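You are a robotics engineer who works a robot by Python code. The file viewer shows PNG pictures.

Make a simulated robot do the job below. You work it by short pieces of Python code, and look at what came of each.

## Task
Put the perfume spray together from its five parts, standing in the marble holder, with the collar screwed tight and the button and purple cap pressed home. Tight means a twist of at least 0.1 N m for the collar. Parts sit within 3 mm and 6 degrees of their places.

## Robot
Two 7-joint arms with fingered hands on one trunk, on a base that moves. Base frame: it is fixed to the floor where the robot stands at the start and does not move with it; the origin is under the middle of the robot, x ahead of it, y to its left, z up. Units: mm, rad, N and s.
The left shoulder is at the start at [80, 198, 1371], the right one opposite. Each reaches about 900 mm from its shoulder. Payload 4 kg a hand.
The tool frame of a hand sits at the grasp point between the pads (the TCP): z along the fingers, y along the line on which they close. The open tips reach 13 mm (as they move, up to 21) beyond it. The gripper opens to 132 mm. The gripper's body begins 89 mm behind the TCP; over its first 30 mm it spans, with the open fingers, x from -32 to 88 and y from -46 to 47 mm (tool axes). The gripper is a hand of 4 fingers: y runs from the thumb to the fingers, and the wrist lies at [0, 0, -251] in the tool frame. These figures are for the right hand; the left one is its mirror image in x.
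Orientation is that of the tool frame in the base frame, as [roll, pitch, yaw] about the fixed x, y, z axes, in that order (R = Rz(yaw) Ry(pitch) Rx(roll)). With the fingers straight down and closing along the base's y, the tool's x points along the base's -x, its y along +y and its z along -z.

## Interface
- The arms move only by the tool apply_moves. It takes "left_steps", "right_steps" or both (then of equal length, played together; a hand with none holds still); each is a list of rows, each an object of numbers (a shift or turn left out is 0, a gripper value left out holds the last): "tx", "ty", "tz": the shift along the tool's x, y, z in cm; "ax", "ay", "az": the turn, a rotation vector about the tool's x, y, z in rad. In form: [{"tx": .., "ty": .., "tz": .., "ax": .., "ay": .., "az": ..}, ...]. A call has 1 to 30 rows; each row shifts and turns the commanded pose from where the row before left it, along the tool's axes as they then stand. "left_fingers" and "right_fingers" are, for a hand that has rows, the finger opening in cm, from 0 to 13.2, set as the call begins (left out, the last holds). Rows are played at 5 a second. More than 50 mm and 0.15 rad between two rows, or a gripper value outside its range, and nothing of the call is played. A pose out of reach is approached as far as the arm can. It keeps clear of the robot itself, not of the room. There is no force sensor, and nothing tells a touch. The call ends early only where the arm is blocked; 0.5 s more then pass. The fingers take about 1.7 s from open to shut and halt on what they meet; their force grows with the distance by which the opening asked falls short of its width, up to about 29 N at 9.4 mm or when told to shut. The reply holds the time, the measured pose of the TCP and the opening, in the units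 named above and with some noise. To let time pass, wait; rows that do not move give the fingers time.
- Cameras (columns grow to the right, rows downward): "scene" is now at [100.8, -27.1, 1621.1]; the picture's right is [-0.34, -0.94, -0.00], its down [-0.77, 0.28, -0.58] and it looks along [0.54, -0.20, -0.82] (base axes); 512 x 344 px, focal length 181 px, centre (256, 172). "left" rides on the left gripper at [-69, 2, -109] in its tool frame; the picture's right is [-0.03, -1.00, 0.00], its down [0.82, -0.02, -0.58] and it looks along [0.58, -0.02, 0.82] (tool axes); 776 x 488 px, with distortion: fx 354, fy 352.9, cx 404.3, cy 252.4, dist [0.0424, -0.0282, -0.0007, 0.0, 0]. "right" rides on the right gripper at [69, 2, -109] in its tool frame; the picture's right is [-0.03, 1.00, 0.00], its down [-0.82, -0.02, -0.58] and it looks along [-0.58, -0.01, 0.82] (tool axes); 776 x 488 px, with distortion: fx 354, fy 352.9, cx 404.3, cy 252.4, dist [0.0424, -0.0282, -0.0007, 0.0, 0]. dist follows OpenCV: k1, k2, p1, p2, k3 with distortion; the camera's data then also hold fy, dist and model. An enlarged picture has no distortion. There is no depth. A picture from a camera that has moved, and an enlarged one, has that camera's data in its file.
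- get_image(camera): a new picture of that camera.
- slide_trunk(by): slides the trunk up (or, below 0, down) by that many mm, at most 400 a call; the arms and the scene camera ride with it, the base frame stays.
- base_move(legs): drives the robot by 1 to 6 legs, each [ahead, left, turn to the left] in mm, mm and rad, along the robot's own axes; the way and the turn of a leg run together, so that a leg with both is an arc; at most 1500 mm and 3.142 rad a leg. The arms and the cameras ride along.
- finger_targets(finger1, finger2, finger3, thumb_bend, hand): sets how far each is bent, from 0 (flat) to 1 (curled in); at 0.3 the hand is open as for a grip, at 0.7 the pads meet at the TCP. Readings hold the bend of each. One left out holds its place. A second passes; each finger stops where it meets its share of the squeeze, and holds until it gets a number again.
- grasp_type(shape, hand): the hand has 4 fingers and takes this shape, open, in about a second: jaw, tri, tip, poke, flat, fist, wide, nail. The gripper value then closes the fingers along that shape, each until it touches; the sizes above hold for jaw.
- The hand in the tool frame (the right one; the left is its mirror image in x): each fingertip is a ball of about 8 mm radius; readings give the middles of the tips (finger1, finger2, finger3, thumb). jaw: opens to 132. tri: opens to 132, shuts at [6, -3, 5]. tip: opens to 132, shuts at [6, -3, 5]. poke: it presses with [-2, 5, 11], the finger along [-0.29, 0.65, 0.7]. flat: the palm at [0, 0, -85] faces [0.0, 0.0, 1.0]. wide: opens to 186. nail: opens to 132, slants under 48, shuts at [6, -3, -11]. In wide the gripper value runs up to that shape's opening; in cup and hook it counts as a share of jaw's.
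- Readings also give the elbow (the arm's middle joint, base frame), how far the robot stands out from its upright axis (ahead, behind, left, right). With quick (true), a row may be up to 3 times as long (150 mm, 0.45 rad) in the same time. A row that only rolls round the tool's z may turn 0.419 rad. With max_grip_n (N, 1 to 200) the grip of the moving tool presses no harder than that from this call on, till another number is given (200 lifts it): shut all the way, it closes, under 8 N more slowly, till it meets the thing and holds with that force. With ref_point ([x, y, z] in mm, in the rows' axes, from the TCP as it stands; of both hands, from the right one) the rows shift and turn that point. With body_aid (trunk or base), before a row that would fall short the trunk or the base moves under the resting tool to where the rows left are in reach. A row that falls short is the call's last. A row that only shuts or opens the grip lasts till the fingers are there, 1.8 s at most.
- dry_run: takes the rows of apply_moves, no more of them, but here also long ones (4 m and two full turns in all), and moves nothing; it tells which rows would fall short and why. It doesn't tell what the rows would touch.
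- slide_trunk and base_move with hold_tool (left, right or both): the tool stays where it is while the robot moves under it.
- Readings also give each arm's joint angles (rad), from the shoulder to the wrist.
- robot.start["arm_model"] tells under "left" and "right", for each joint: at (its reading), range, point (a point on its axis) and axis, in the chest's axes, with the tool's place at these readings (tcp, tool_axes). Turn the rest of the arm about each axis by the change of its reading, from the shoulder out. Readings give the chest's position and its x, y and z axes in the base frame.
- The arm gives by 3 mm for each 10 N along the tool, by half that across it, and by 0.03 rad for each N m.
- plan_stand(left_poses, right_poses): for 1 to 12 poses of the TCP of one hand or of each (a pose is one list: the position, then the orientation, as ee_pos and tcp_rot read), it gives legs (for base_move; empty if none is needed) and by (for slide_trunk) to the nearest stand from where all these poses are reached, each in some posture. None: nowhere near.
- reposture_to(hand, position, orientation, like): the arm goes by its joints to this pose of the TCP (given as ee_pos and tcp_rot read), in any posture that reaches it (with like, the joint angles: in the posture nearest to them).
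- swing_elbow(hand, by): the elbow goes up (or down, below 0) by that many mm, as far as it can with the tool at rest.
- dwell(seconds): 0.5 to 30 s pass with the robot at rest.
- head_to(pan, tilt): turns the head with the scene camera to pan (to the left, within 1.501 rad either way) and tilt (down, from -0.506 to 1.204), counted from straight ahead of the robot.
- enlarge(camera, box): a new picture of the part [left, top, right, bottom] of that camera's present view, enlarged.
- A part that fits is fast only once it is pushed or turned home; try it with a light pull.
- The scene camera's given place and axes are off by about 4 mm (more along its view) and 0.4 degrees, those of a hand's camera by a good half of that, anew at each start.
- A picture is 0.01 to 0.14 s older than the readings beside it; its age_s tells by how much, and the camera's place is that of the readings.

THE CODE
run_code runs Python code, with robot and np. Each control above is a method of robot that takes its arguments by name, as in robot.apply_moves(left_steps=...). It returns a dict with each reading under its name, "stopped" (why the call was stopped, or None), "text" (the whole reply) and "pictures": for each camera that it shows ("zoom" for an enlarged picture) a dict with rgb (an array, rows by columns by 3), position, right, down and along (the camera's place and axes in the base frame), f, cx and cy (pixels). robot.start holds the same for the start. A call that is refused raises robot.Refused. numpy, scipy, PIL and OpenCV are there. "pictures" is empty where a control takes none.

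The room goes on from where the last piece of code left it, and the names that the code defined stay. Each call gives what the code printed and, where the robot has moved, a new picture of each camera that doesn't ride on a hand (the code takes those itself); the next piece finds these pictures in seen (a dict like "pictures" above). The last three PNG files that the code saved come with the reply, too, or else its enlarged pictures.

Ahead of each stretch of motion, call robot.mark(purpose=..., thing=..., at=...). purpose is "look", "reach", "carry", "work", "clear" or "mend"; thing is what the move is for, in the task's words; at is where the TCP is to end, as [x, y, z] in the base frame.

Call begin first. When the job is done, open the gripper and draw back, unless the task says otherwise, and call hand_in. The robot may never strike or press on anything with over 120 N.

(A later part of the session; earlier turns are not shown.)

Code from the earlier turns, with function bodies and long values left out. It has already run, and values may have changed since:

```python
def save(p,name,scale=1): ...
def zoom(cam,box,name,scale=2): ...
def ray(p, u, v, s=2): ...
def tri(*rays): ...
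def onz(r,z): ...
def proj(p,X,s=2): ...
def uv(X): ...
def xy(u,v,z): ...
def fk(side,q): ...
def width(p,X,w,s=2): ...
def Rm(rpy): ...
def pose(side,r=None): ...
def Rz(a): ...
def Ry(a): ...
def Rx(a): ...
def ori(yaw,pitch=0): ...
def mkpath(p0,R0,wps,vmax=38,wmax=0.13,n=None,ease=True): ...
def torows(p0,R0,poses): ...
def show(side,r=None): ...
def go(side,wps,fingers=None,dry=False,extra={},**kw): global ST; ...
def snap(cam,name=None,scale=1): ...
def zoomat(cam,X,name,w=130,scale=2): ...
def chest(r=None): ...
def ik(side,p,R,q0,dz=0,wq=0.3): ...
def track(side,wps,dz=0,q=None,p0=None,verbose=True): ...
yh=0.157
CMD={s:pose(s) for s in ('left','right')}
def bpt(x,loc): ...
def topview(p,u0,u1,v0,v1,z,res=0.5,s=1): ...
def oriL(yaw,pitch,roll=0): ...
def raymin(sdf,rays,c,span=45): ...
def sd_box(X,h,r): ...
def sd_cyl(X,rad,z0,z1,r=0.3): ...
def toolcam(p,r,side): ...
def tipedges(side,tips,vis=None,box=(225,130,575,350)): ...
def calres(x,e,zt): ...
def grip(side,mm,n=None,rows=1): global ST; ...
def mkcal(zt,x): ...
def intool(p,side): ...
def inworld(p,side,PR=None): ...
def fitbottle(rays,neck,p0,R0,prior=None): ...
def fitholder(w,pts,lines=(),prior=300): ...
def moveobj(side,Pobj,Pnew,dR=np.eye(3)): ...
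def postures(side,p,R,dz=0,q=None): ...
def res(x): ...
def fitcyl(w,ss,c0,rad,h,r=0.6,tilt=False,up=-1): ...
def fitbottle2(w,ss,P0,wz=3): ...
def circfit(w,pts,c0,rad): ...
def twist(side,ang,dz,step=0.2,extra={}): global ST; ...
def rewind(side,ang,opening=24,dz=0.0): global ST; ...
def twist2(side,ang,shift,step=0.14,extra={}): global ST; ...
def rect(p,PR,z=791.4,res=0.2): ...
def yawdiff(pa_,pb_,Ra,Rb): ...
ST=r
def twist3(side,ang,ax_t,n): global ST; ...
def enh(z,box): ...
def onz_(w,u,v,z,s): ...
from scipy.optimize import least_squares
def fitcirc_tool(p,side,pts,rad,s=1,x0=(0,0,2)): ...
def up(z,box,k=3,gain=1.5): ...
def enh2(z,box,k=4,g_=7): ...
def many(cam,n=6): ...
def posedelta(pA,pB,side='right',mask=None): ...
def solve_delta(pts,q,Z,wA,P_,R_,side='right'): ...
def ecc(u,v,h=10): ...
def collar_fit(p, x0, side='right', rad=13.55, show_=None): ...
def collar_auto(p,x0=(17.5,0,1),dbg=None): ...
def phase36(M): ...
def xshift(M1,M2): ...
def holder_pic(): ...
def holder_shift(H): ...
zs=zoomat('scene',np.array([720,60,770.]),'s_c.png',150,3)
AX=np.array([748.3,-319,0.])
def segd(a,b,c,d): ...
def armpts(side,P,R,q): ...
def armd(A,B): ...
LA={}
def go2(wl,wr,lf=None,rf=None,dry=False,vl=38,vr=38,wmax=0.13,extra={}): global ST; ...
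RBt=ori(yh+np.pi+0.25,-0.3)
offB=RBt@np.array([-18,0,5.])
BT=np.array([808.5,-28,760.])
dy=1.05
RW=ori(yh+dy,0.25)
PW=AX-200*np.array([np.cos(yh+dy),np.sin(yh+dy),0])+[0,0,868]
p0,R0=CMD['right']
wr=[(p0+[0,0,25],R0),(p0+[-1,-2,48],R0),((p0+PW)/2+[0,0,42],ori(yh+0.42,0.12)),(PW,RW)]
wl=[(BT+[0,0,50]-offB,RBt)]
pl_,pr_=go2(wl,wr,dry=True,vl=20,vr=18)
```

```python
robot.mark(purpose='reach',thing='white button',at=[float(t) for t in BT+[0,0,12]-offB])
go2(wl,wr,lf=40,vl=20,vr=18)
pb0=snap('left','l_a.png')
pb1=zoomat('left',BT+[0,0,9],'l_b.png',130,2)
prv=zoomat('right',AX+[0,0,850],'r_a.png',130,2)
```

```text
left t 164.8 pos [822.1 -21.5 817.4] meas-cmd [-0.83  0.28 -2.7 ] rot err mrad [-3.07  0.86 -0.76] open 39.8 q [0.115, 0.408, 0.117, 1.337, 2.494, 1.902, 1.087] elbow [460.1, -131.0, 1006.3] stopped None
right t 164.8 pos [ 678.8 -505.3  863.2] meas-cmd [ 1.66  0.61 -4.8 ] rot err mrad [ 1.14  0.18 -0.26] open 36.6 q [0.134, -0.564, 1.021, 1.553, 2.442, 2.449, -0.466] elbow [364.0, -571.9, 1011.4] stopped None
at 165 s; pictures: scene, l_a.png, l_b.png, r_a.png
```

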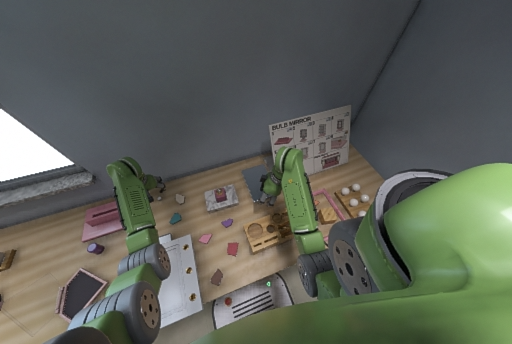

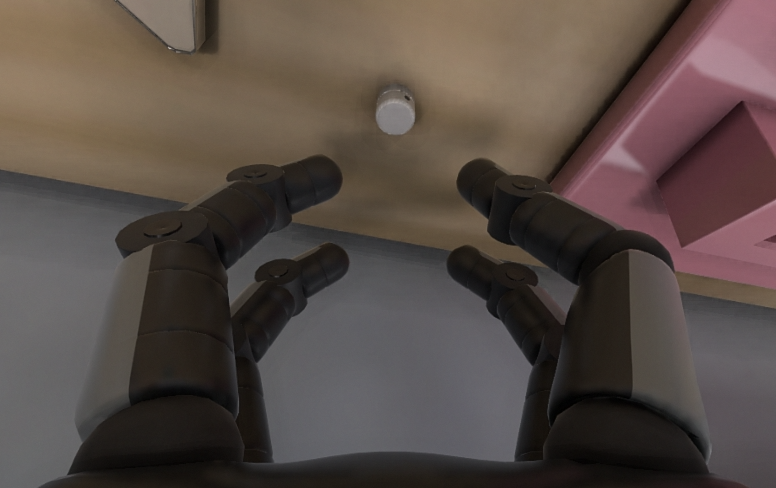

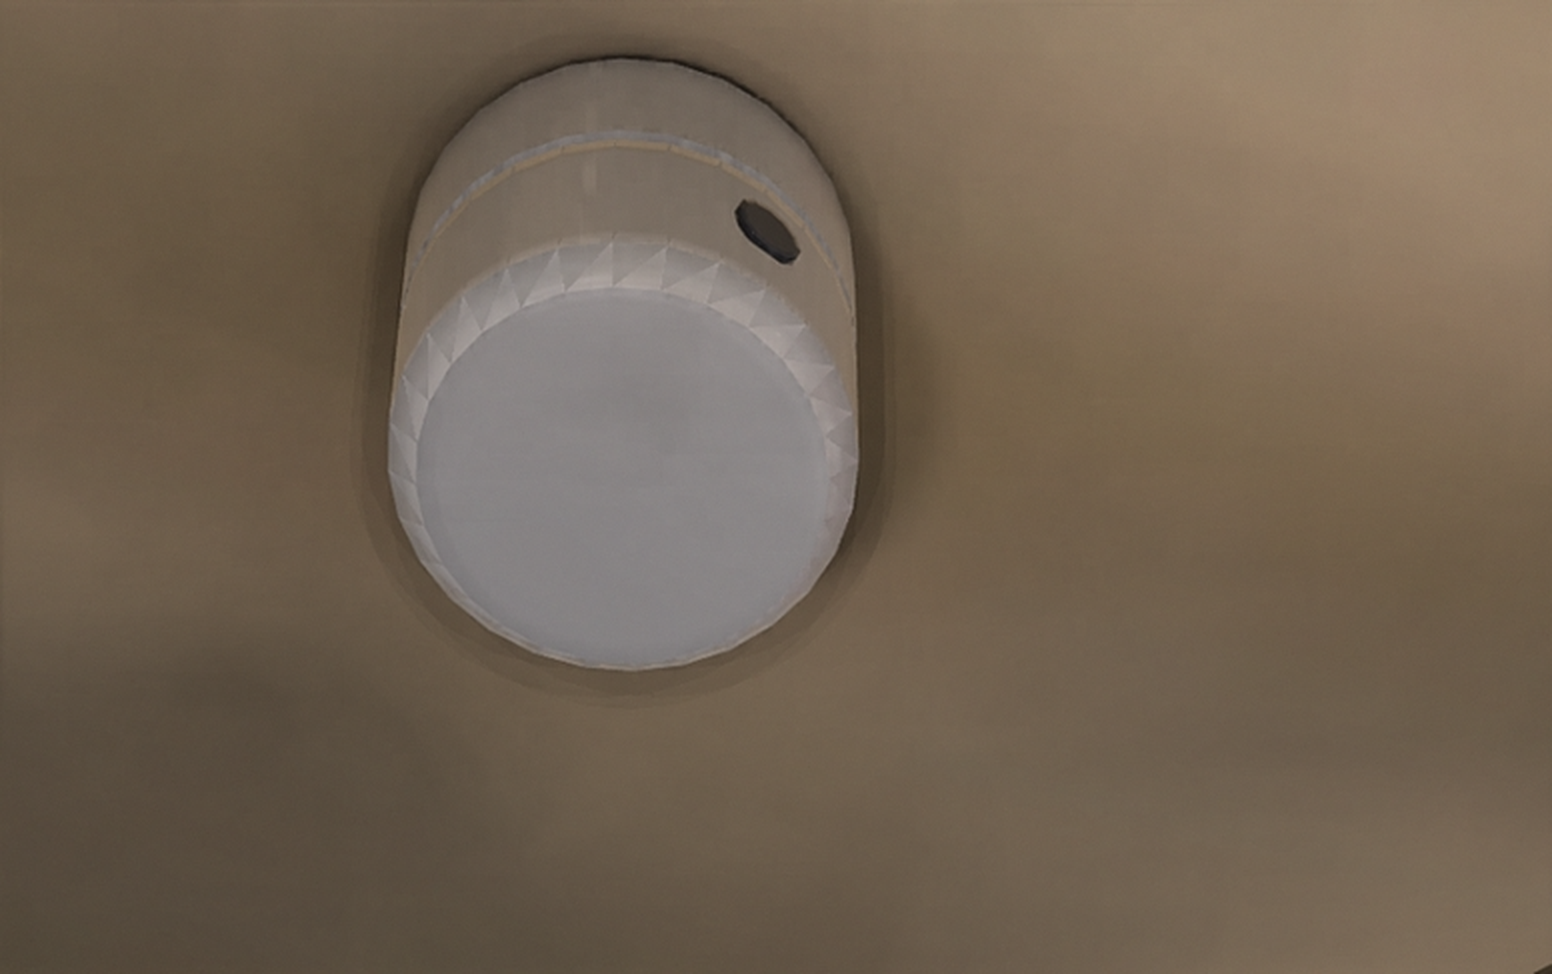

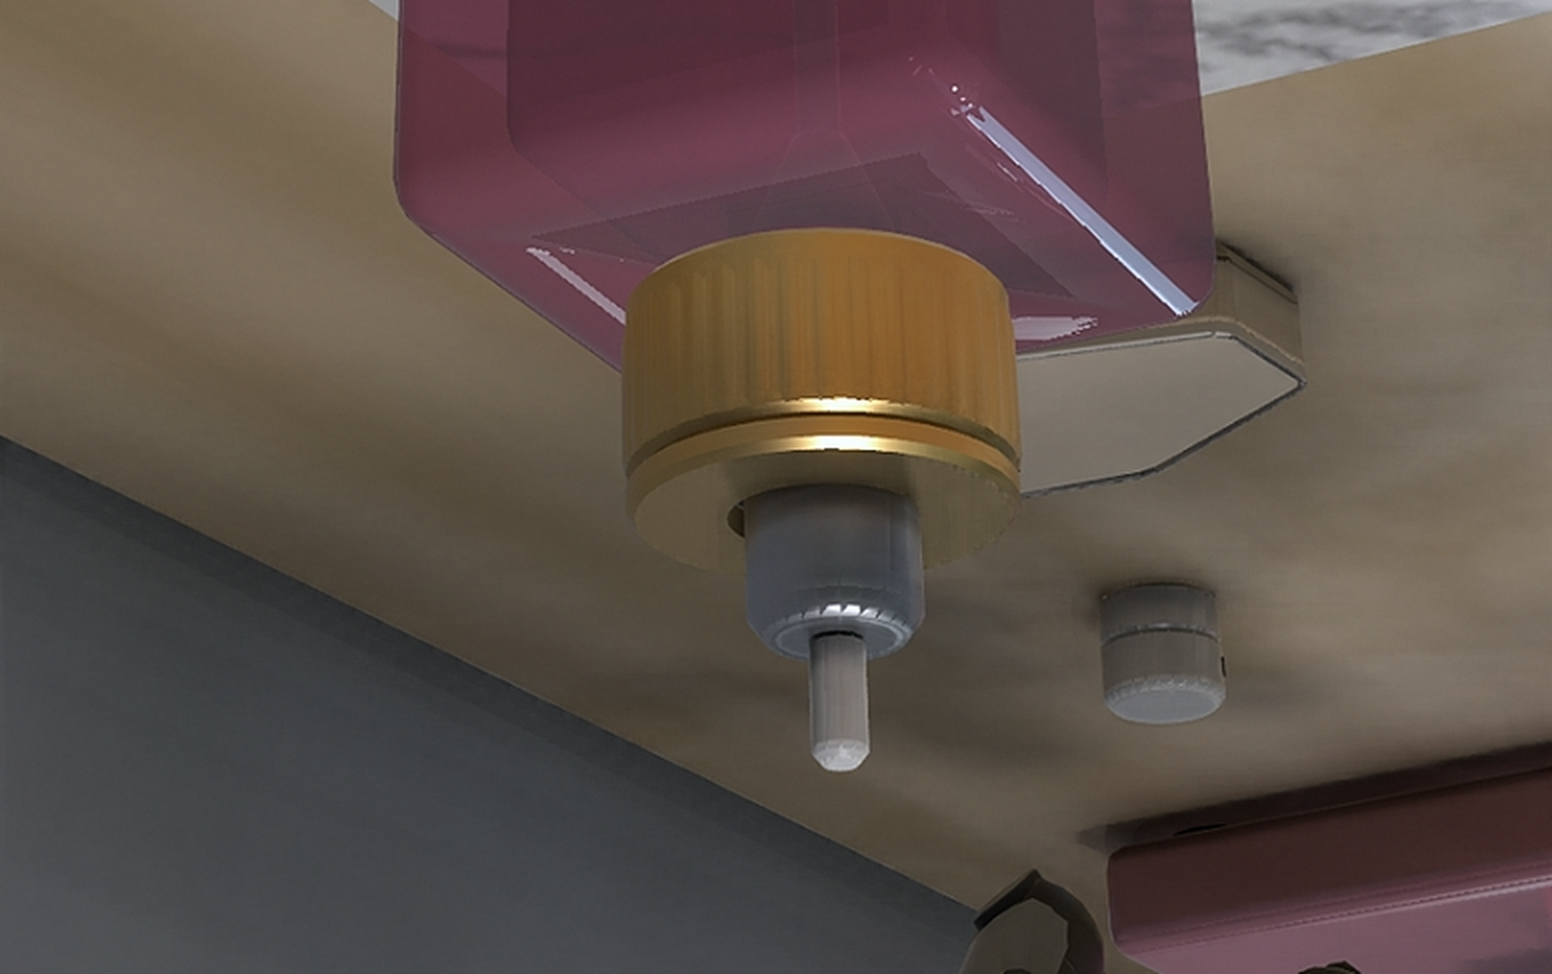

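```python
wl_=inworld(pb1,'left',pose('left')); wr_=inworld(prv,'right',pose('right'))
sl=[(620,57),(500,97),(430,175),(750,93),(830,170),(402,300),(857,300),(388,460),(858,460),(630,670),(480,620),(770,622),(420,560),(838,552)]
sr=[(1160,582),(1101,610),(1217,610),(1103,680),(1225,680),(1165,724)]
rl=[ray(wl_,*p) for p in sl]; rr=[ray(wr_,*p) for p in sr]
def sdbtn(X,c,rad,h):
    Y=X-c; r=np.hypot(Y[...,0],Y[...,1])-rad; z=Y[...,2]
    return np.maximum(np.maximum(r,np.maximum(-z,z-h)),(r+(z-h)+1.0)/np.sqrt(2))
def rmin(f,rays,c0):
    out=[]
    for o,d in rays:
        t=(c0-o)@d+np.linspace(-30,30,1201); out.append(f(o+t[:,None]*d).min())
    return np.array(out)
for zt in (759,760,761):
    s=least_squares(lambda x_:rmin(lambda X:sdbtn(X,np.array([x_[0],x_[1],zt]),x_[2],x_[3]),rl,BT),[808,-28,7.5,16],diff_step=1e-4)
    s2=least_squares(lambda x_:rmin(lambda X:sdbtn(X,np.array([s.x[0]+x_[0]*np.sin(yh+1.05),s.x[1]-x_[0]*np.cos(yh+1.05),x_[1]]),x_[2],x_[3]),rr,BT),[0.1,760,7.5,16],diff_step=1e-3)
    print(zt,s.x,np.abs(s.fun).max(),'right view: side offset, z, rad, h',s2.x)
# stem top seen by right camera
o,d=ray(wr_,840,758); t=((AX-o)[:2]@d[:2])/(d[:2]@d[:2]); print('stem top',o+t*d)
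o,d=ray(wr_,824,508); t=((AX-o)[:2]@d[:2])/(d[:2]@d[:2]); print('collar top',o+t*d)
o,d=ray(wr_,838,632); t=((AX-o)[:2]@d[:2])/(d[:2]@d[:2]); print('body top',o+t*d, 'px/mm',2*prv['f']/t, 'collar dia',(1021-624)/(2*prv['f']/t))
```

```text
759 [807.15 -30.7    8.    12.98] 0.09986091904095318 right view: side offset, z, rad, h [  0.53 759.17   7.83  13.51]
760 [806.65 -30.89   7.96  12.82] 0.09740265978896545 right view: side offset, z, rad, h [  0.96 759.3    7.83  13.5 ]
761 [806.03 -31.13   7.85  13.03] 0.11801612826394248 right view: side offset, z, rad, h [  1.49 759.44   7.82  13.49]
stem top [ 746.67 -318.39  863.85]
collar top [ 747.2  -318.59  847.66]
body top [ 746.55 -318.35  855.85] px/mm 13.856071339277705 collar dia 28.65170005834388
at 165 s; pictures: none, as the robot has not moved
```

```python
BT=np.array([807.1,-30.7,759.2])
P,R=pose('left'); mid=P+R@np.array([-18,0,5.])
tgt=CMD['left'][0]+(BT+[0,0,14]-mid)
go('left',[(tgt+[0,0,12],RBt),(tgt,RBt)],fingers=30,vmax=12)
print(ST['left_fingertips'])
pb2=zoomat('left',BT+[0,0,9],'l_b.png',170,2)
prv2=zoomat('right',BT+[0,0,12],'r_a.png',128,2)
```

```text
left t 166.1 pos [821.4 -25.4 784.2] meas-cmd [-0.98 -0.66 -1.76] rot err mrad [-1.31  1.61 -0.17] open 30.1 q [0.108, 0.41, 0.07, 1.288, 2.553, 1.773, 1.157] elbow [456.2, -134.6, 1001.4] stopped None
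[[-17.8, 22.2, 5.2], [18.2, 23.5, 5.6], [17.8, -23.1, 4.7], [-18.4, -22.4, 4.3]]
at 166 s; pictures: scene, l_b.png, r_a.png
```

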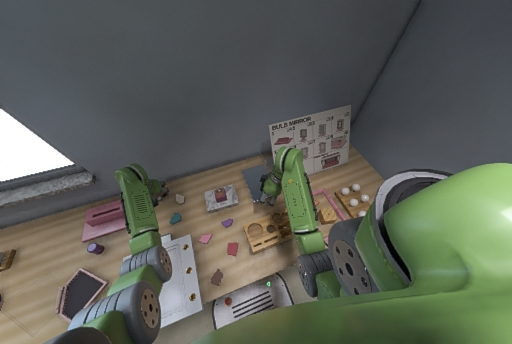

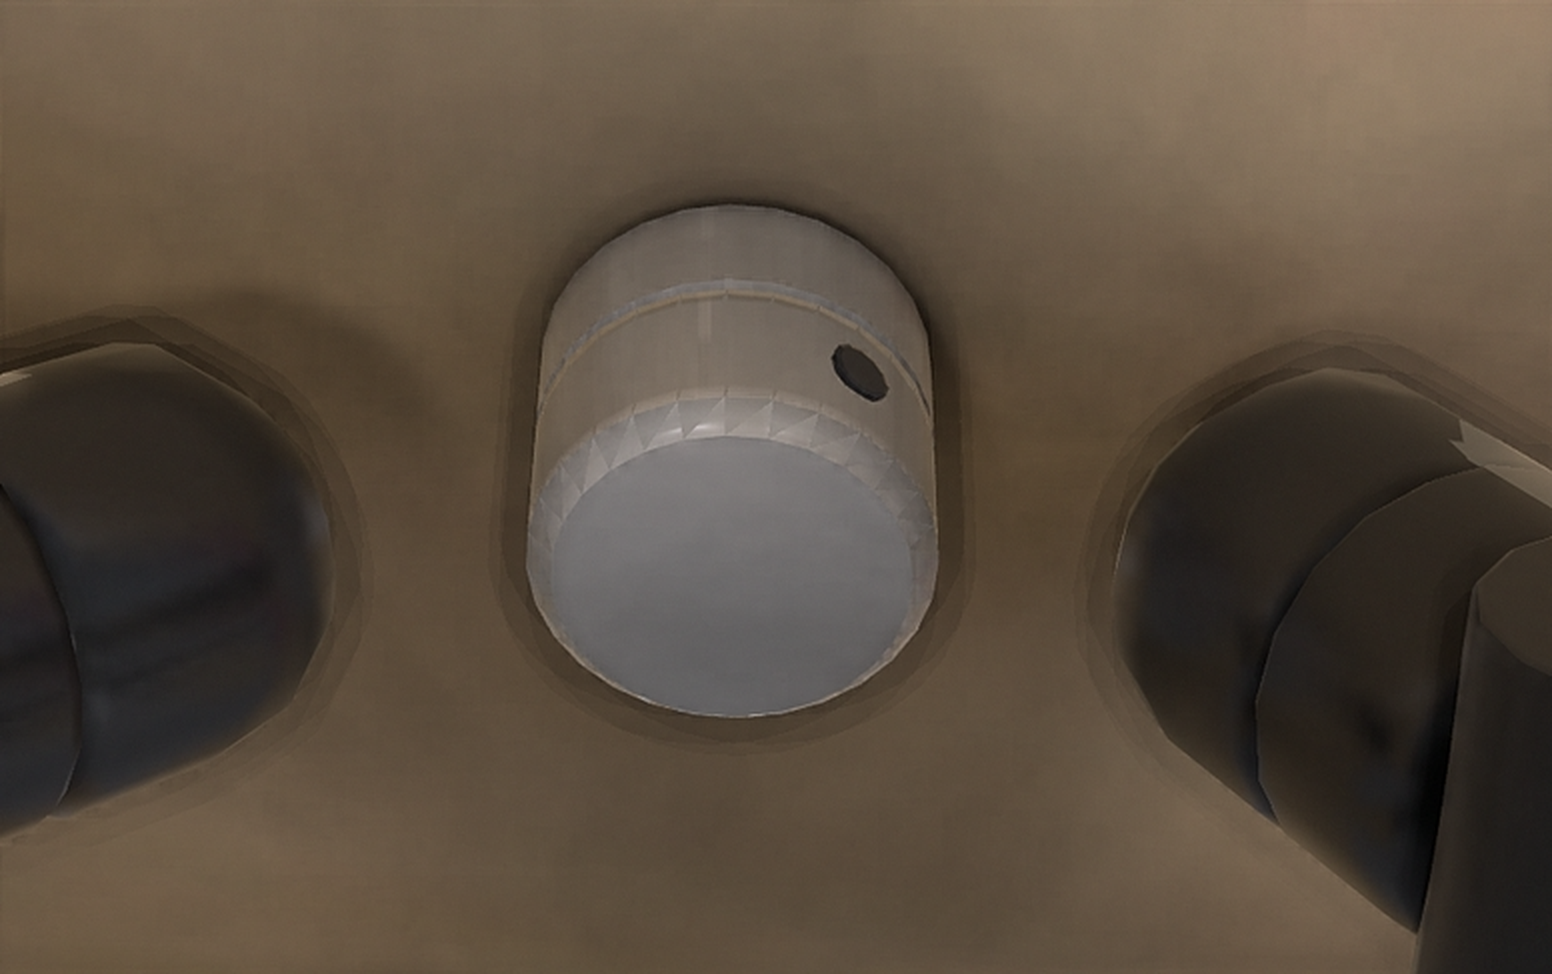

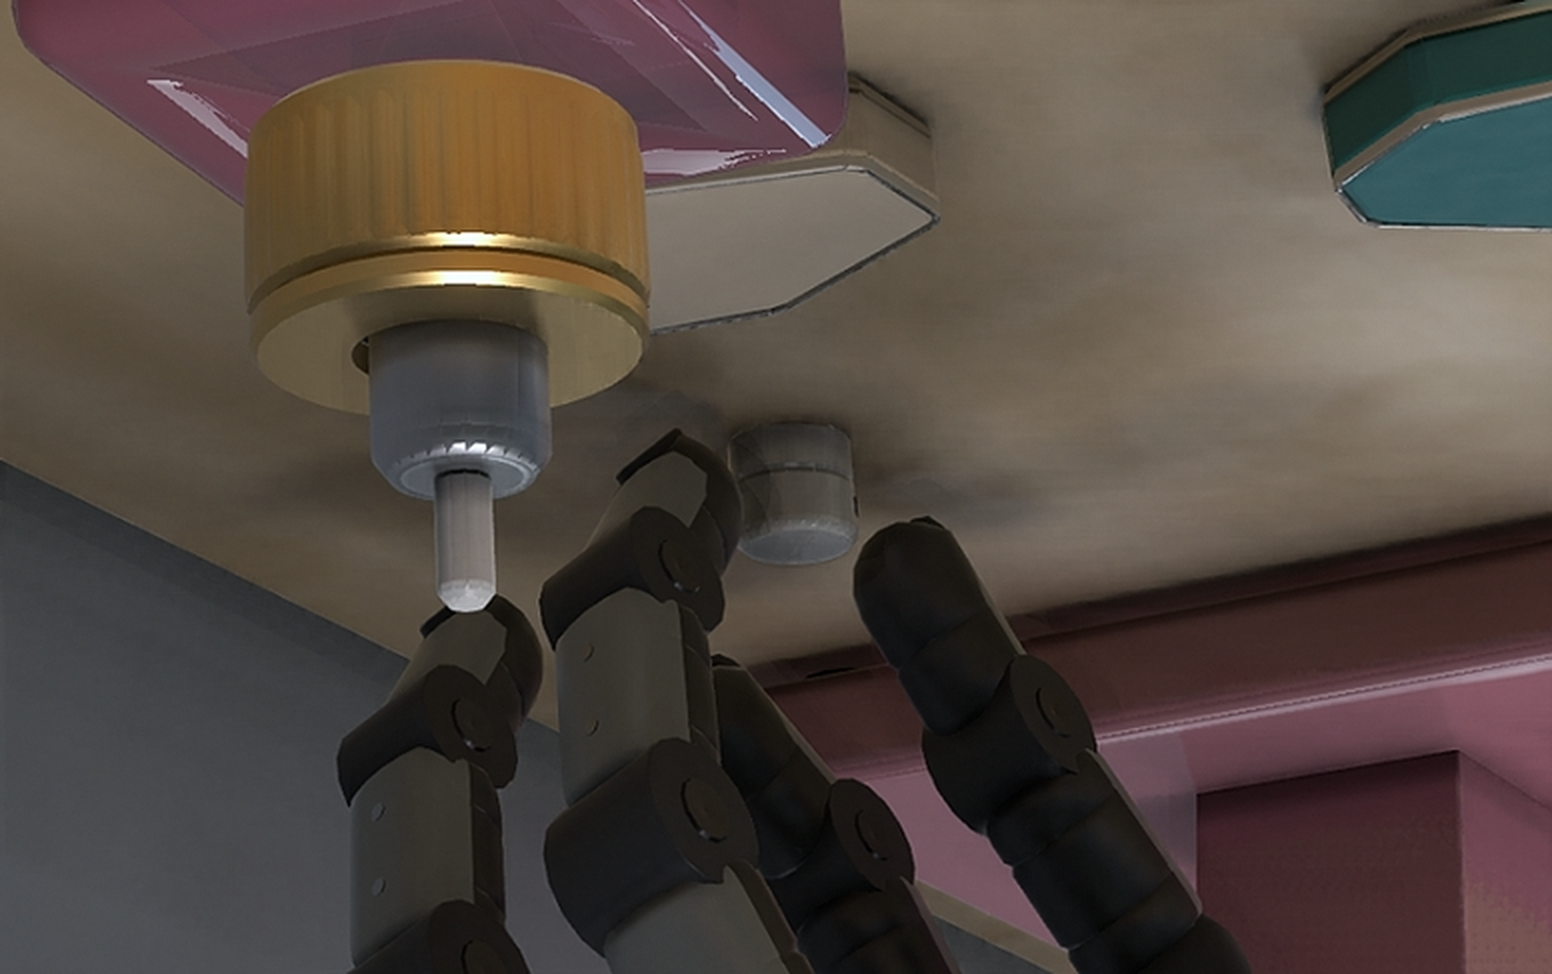

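```python
PRl=pose('left'); wl_=inworld(pb2,'left',PRl)
sl=[(735,203),(610,240),(555,302),(860,243),(918,310),(535,430),(935,430),(526,560),(940,545),(735,718),(590,675),(875,675),(540,620),(925,620)]
rl=[ray(wl_,*p) for p in sl]
s=least_squares(lambda x_:rmin(lambda X:sdbtn(X,x_,8.0,13.0),rl,BT),BT,diff_step=1e-4); print(s.x,np.abs(s.fun).max())
mid=PRl[0]+PRl[1]@np.array([-18,0,5.]); print('mid',mid,'button-mid',s.x-mid, 'along hand dir',(s.x-mid)[:2]@np.array([np.cos(yh+.25),np.sin(yh+.25)]))
wr_=inworld(prv2,'right',pose('right'))
for px in ((680,490),(915,583),(797,540)):
    print(px,[np.round(proj(wr_,PRl[0]+PRl[1]@np.array([-18,y_,5.]),2)[:2]) for y_ in (-23,23)],np.round(proj(wr_,s.x+[0,0,13],2)[:2]))
```

```text
[807.67 -31.33 760.16] 0.07557189413506933
mid [806.95 -31.63 774.14] button-mid [  0.72   0.31 -13.97] along hand dir 0.785914699972523
(680, 490) [array([917., 595.]), array([682., 519.])] [797. 551.]
(915, 583) [array([917., 595.]), array([682., 519.])] [797. 551.]
(797, 540) [array([917., 595.]), array([682., 519.])] [797. 551.]
at 166 s; pictures: none, as the robot has not moved
```

```python
tgt=CMD['left'][0]+np.array([0.3,0.3,-3.8])
go('left',[(tgt,RBt)],vmax=3)
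grip('left',0,10,rows=3)
pb3=zoomat('left',BT+[0,0,9],'l_b.png',170,2)
prv3=zoomat('right',BT+[0,0,12],'r_a.png',128,2)
```

```text
left t 167.0 pos [822.4 -25.8 780.7] meas-cmd [-0.28 -1.36 -1.46] rot err mrad [-3.07  0.86 -1.76] open 29.8 q [0.108, 0.417, 0.063, 1.276, 2.562, 1.752, 1.169] elbow [457.1, -133.0, 1002.5] stopped None
left t 168.7 pos [822.2 -25.4 781. ] meas-cmd [-0.48 -0.96 -1.16] rot err mrad [-3.07  0.86 -1.76] open 6.1 q [0.108, 0.417, 0.063, 1.276, 2.56, 1.754, 1.166] elbow [457.1, -133.0, 1002.5] stopped None
  tips [[-18.1, 15.8, 5.8], [18.0, 6.1, 6.2], [18.2, -7.0, 6.6], [-17.9, -12.8, 6.1]] bend [0.66, 0.71, 0.7, 0.67]
at 169 s; pictures: scene, l_b.png, r_a.png
```

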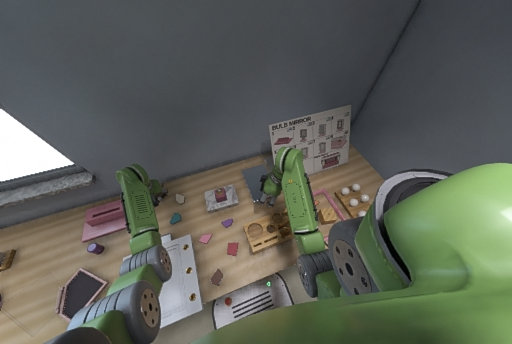

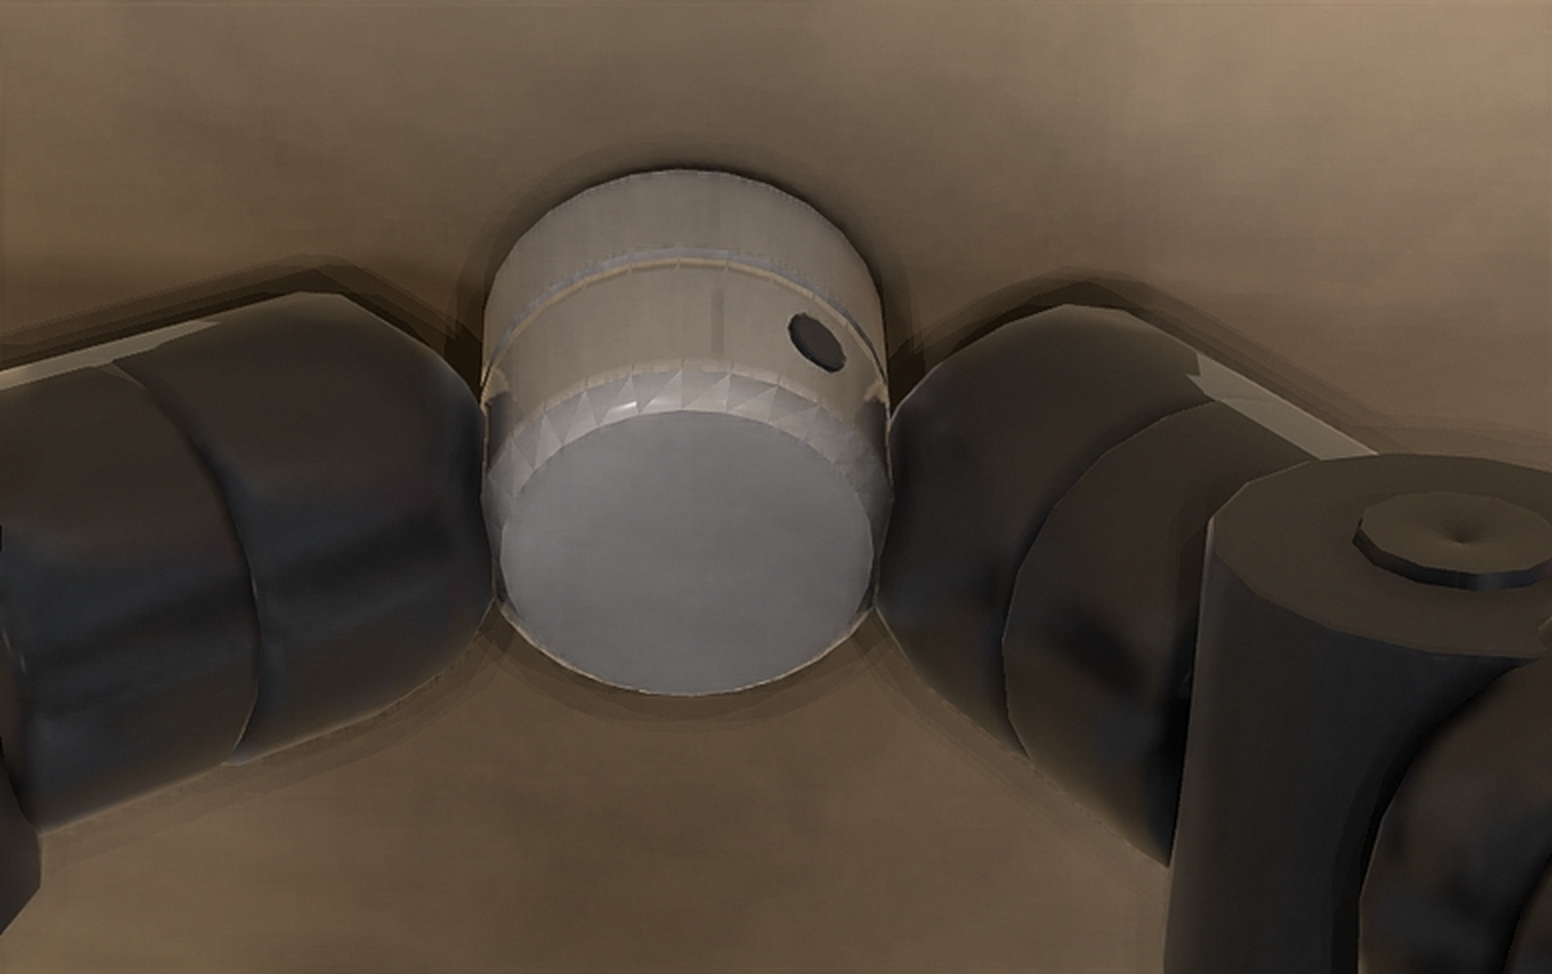

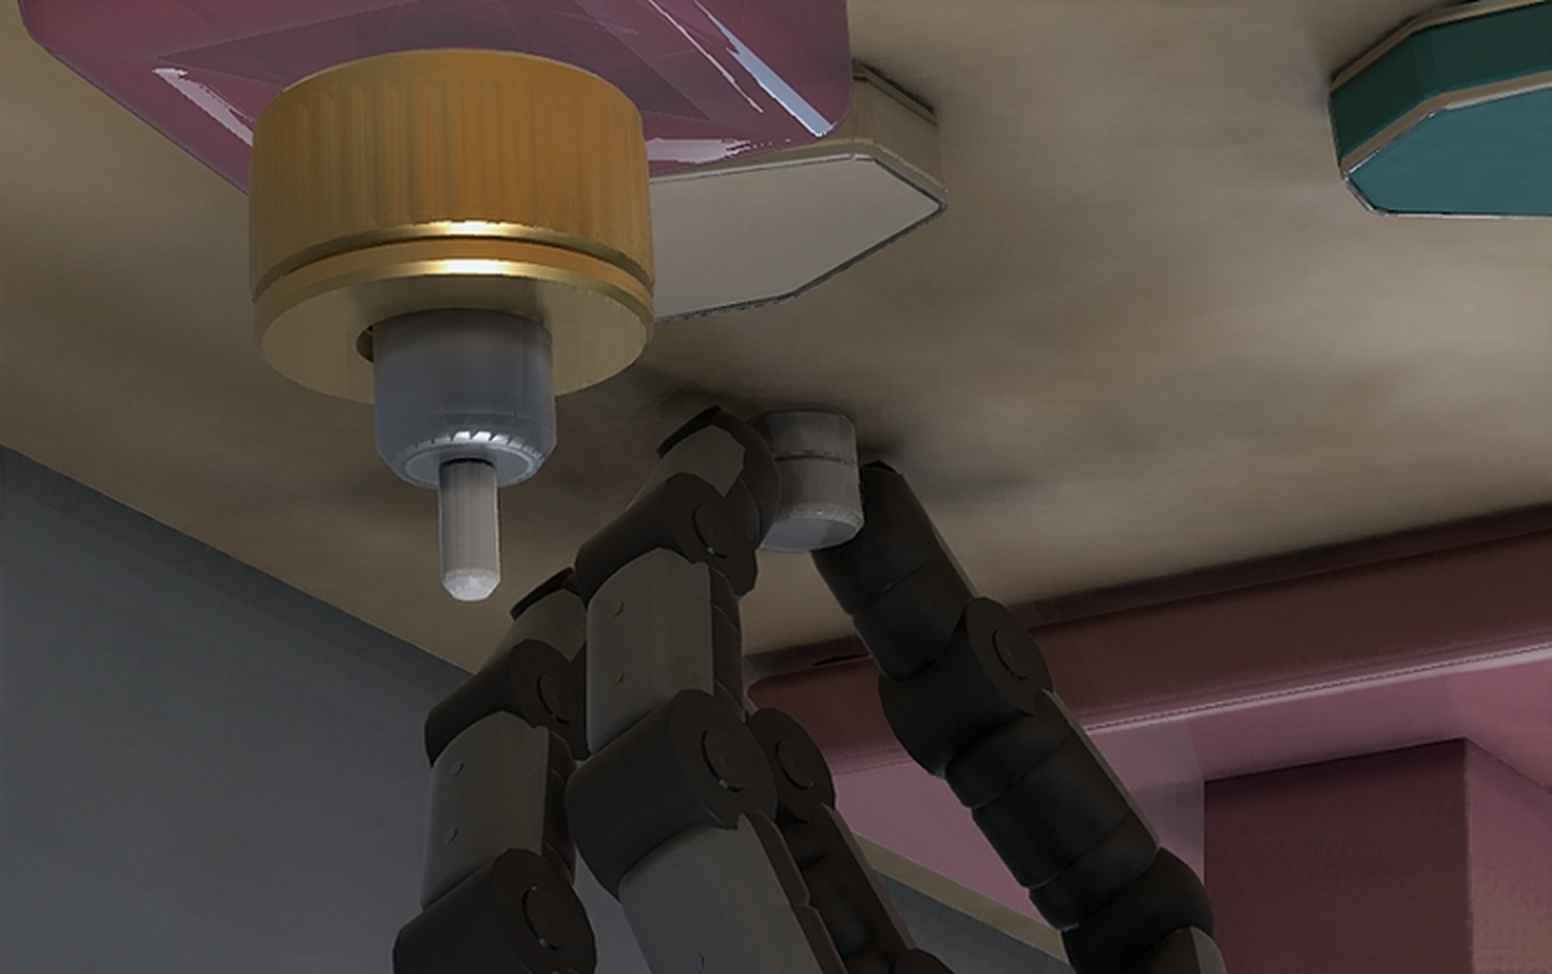

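```python
PRl=pose('left'); wl_=inworld(pb3,'left',PRl)
sl=[(688,168),(565,203),(505,262),(815,205),(870,265),(483,360),(886,360),(688,695),(560,660),(820,660)]
rl=[ray(wl_,*p) for p in sl]
s=least_squares(lambda x_:rmin(lambda X:sdbtn(X,x_,8.0,13.0),rl,BT),BT,diff_step=1e-4); print(s.x,np.abs(s.fun).max())
BIN=PRl[1].T@(s.x-PRl[0]); print('button bottom in tool',BIN)
STEM=np.array([746.7,-318.4,863.9])
def at_btn(X): return (np.array(X)-RBt@BIN+np.array([0.6,0.9,1.5]),RBt)
p0=CMD['left'][0]
robot.mark(purpose='carry',thing='white button',at=[float(t) for t in at_btn(STEM-[0,0,7])[0]])
poses=mkpath(p0,RBt,[(p0+[0,0,16],RBt)],vmax=8,ease=False)
poses+=mkpath(*poses[-1],[(p0+[-4,-15,70],RBt),at_btn([780,-160,880]),at_btn([752,-290,895]),at_btn(STEM+[0,0,13])],vmax=30)
rows=torows(p0,RBt,poses); print(len(rows),robot.dry_run(left_steps=rows)['text'])
ST=robot.apply_moves(left_steps=rows); CMD['left']=poses[-1]; show('left'); show('right'); print(ST['left_fingertips'])
pb4=zoomat('left',STEM+[0,0,6],'l_b.png',170,2)
prv4=zoomat('right',STEM+[0,0,3],'r_a.png',128,2)
```

```text
[807.67 -32.57 760.02] 0.09355631305319534
button bottom in tool [-21.63   0.81  15.31]
16 every row is in reach
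left fingertips at the last pose, as now bent (base frame): [[753.0, -331.0, 889.0], [782.0, -309.0, 898.0], [777.0, -297.0, 898.0], [742.0, -304.0, 888.0]]
left t 172.5 pos [ 761.1 -309.8  898.2] meas-cmd [-0.7   0.57 -1.21] rot err mrad [-2.67 -0.06 -1.76] open 5.4 q [-0.529, 0.236, 0.36, 1.571, 1.92, 2.519, 1.244] elbow [439.6, -240.0, 997.8] stopped None
right t 172.5 pos [ 678.2 -505.8  864.1] meas-cmd [ 1.06  0.11 -3.9 ] rot err mrad [1.83 1.99 0.24] open 36.6 q [0.134, -0.572, 1.047, 1.552, 2.419, 2.484, -0.487] elbow [367.7, -570.0, 1006.1] stopped None
[[-18.0, 14.2, 5.0], [18.1, 3.9, 4.6], [17.9, -7.1, 5.2], [-17.5, -12.3, 4.9]]
at 172 s; pictures: scene, l_b.png, r_a.png
```

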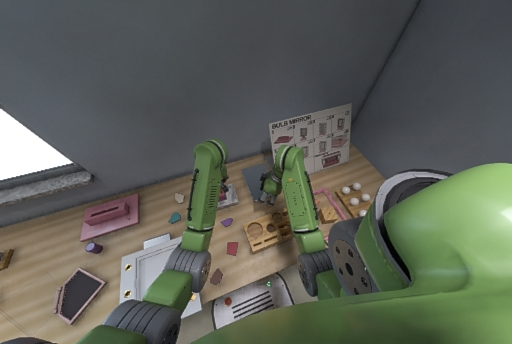

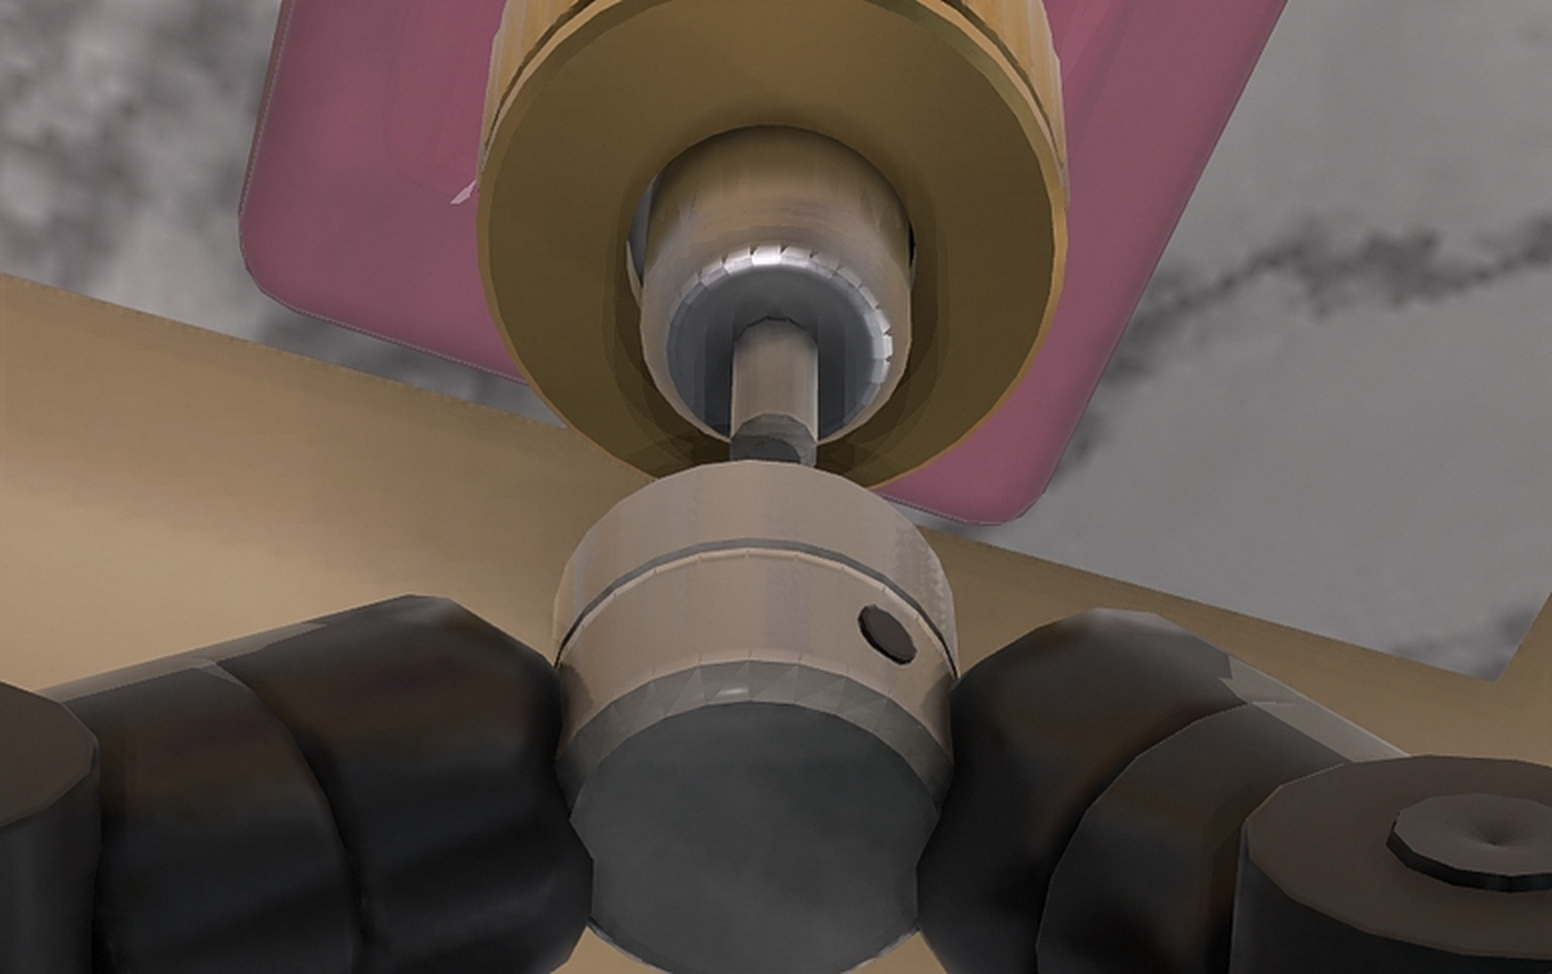

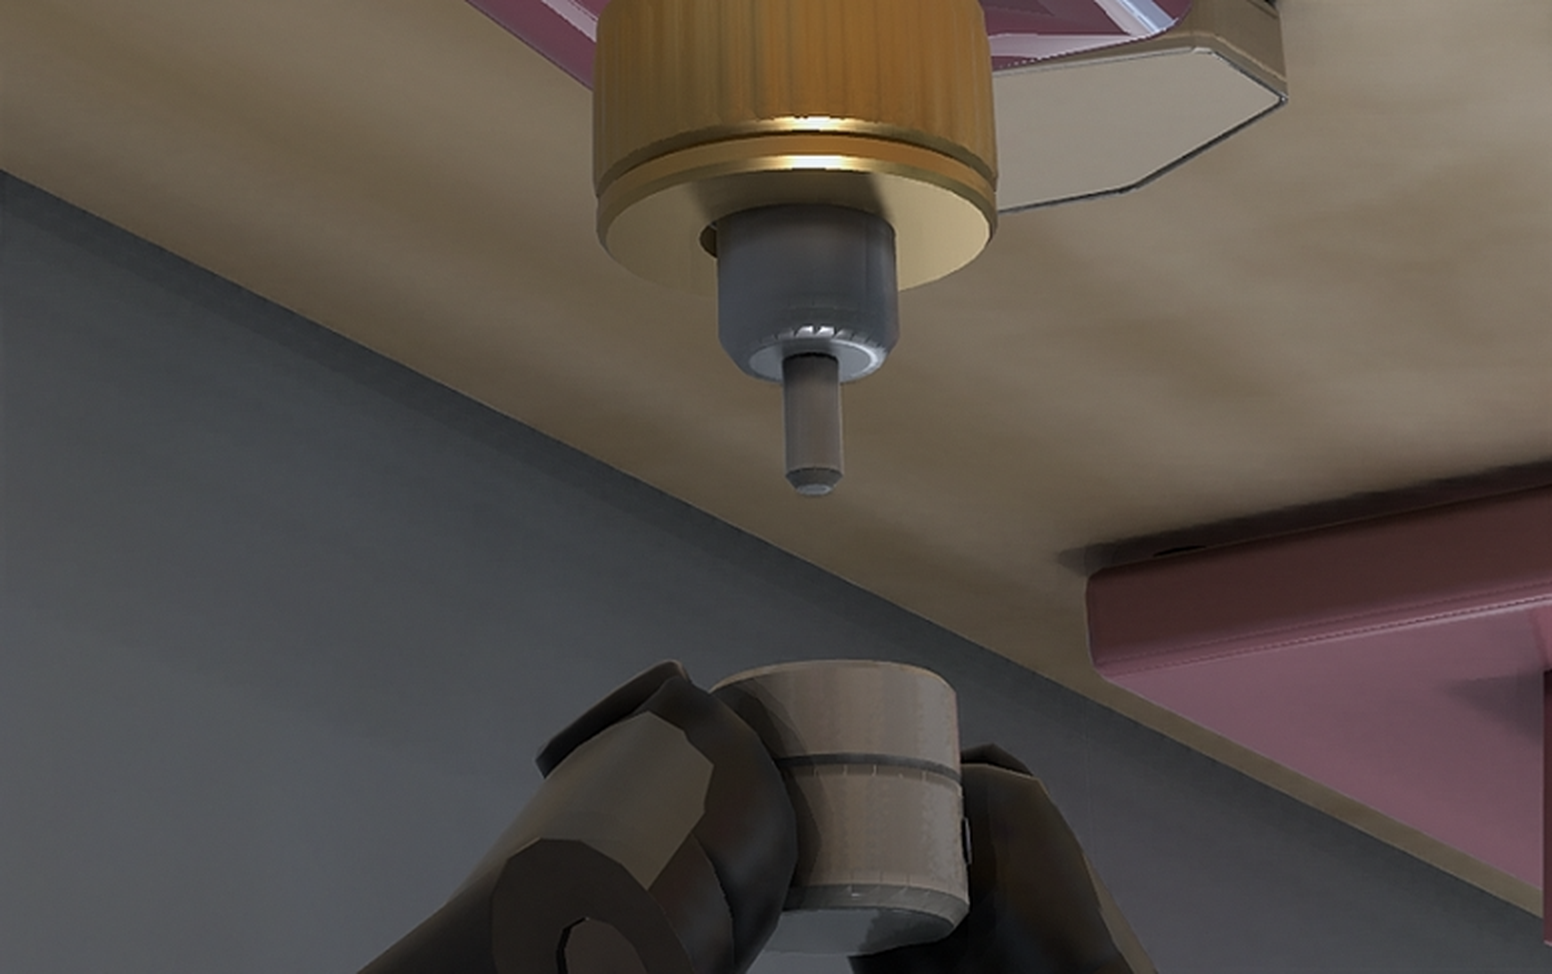

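```python
def hplane(w,u,v,s=2):
    o,d=ray(w,u,v,s); n=np.array([-d[1],d[0]]); n/=np.linalg.norm(n); return n,n@o[:2]
def xyfrom(a,b): return np.linalg.solve(np.array([a[0],b[0]]),np.array([a[1],b[1]]))
def zfrom(w,u,v,XY,s=2):
    o,d=ray(w,u,v,s); t=((XY-o[:2])@d[:2])/(d[:2]@d[:2]); return (o+t*d)[2]
wl_=inworld(pb4,'left',pose('left')); wr_=inworld(prv4,'right',pose('right'))
S=xyfrom(hplane(wl_,773,448),hplane(wr_,815,478)); B_=xyfrom(hplane(wl_,755.5,622),hplane(wr_,835,688))
print('stem',S,zfrom(wr_,815,490,S),zfrom(wl_,772,457,S),'button',B_,zfrom(wr_,835,688,B_),zfrom(wl_,755,620,B_),'diff',S-B_)
d_=S-B_; gap=zfrom(wr_,835,688,B_)-zfrom(wr_,815,490,S); print(gap)
tgt=CMD['left'][0]+[d_[0],d_[1],-(gap-2.5)]
go('left',[(tgt,RBt)],vmax=4)
pb5=zoomat('left',STEM+[0,0,3],'l_b.png',170,2)
prv5=zoomat('right',STEM+[0,0,0],'r_a.png',128,2)
```

```text
stem [ 746.98 -316.46] 864.6191117238802 864.1593215161022 button [ 745.69 -317.57] 876.8947224546387 877.3742079033749 diff [1.29 1.11]
12.275610730758444
left t 173.4 pos [ 763.3 -310.8  889.6] meas-cmd [ 0.2  -1.54 -0.04] rot err mrad [-3.07  0.86 -1.76] open 5.4 q [-0.525, 0.243, 0.332, 1.571, 1.957, 2.477, 1.279] elbow [435.5, -239.4, 995.8] stopped None
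at 173 s; pictures: scene, l_b.png, r_a.png
```

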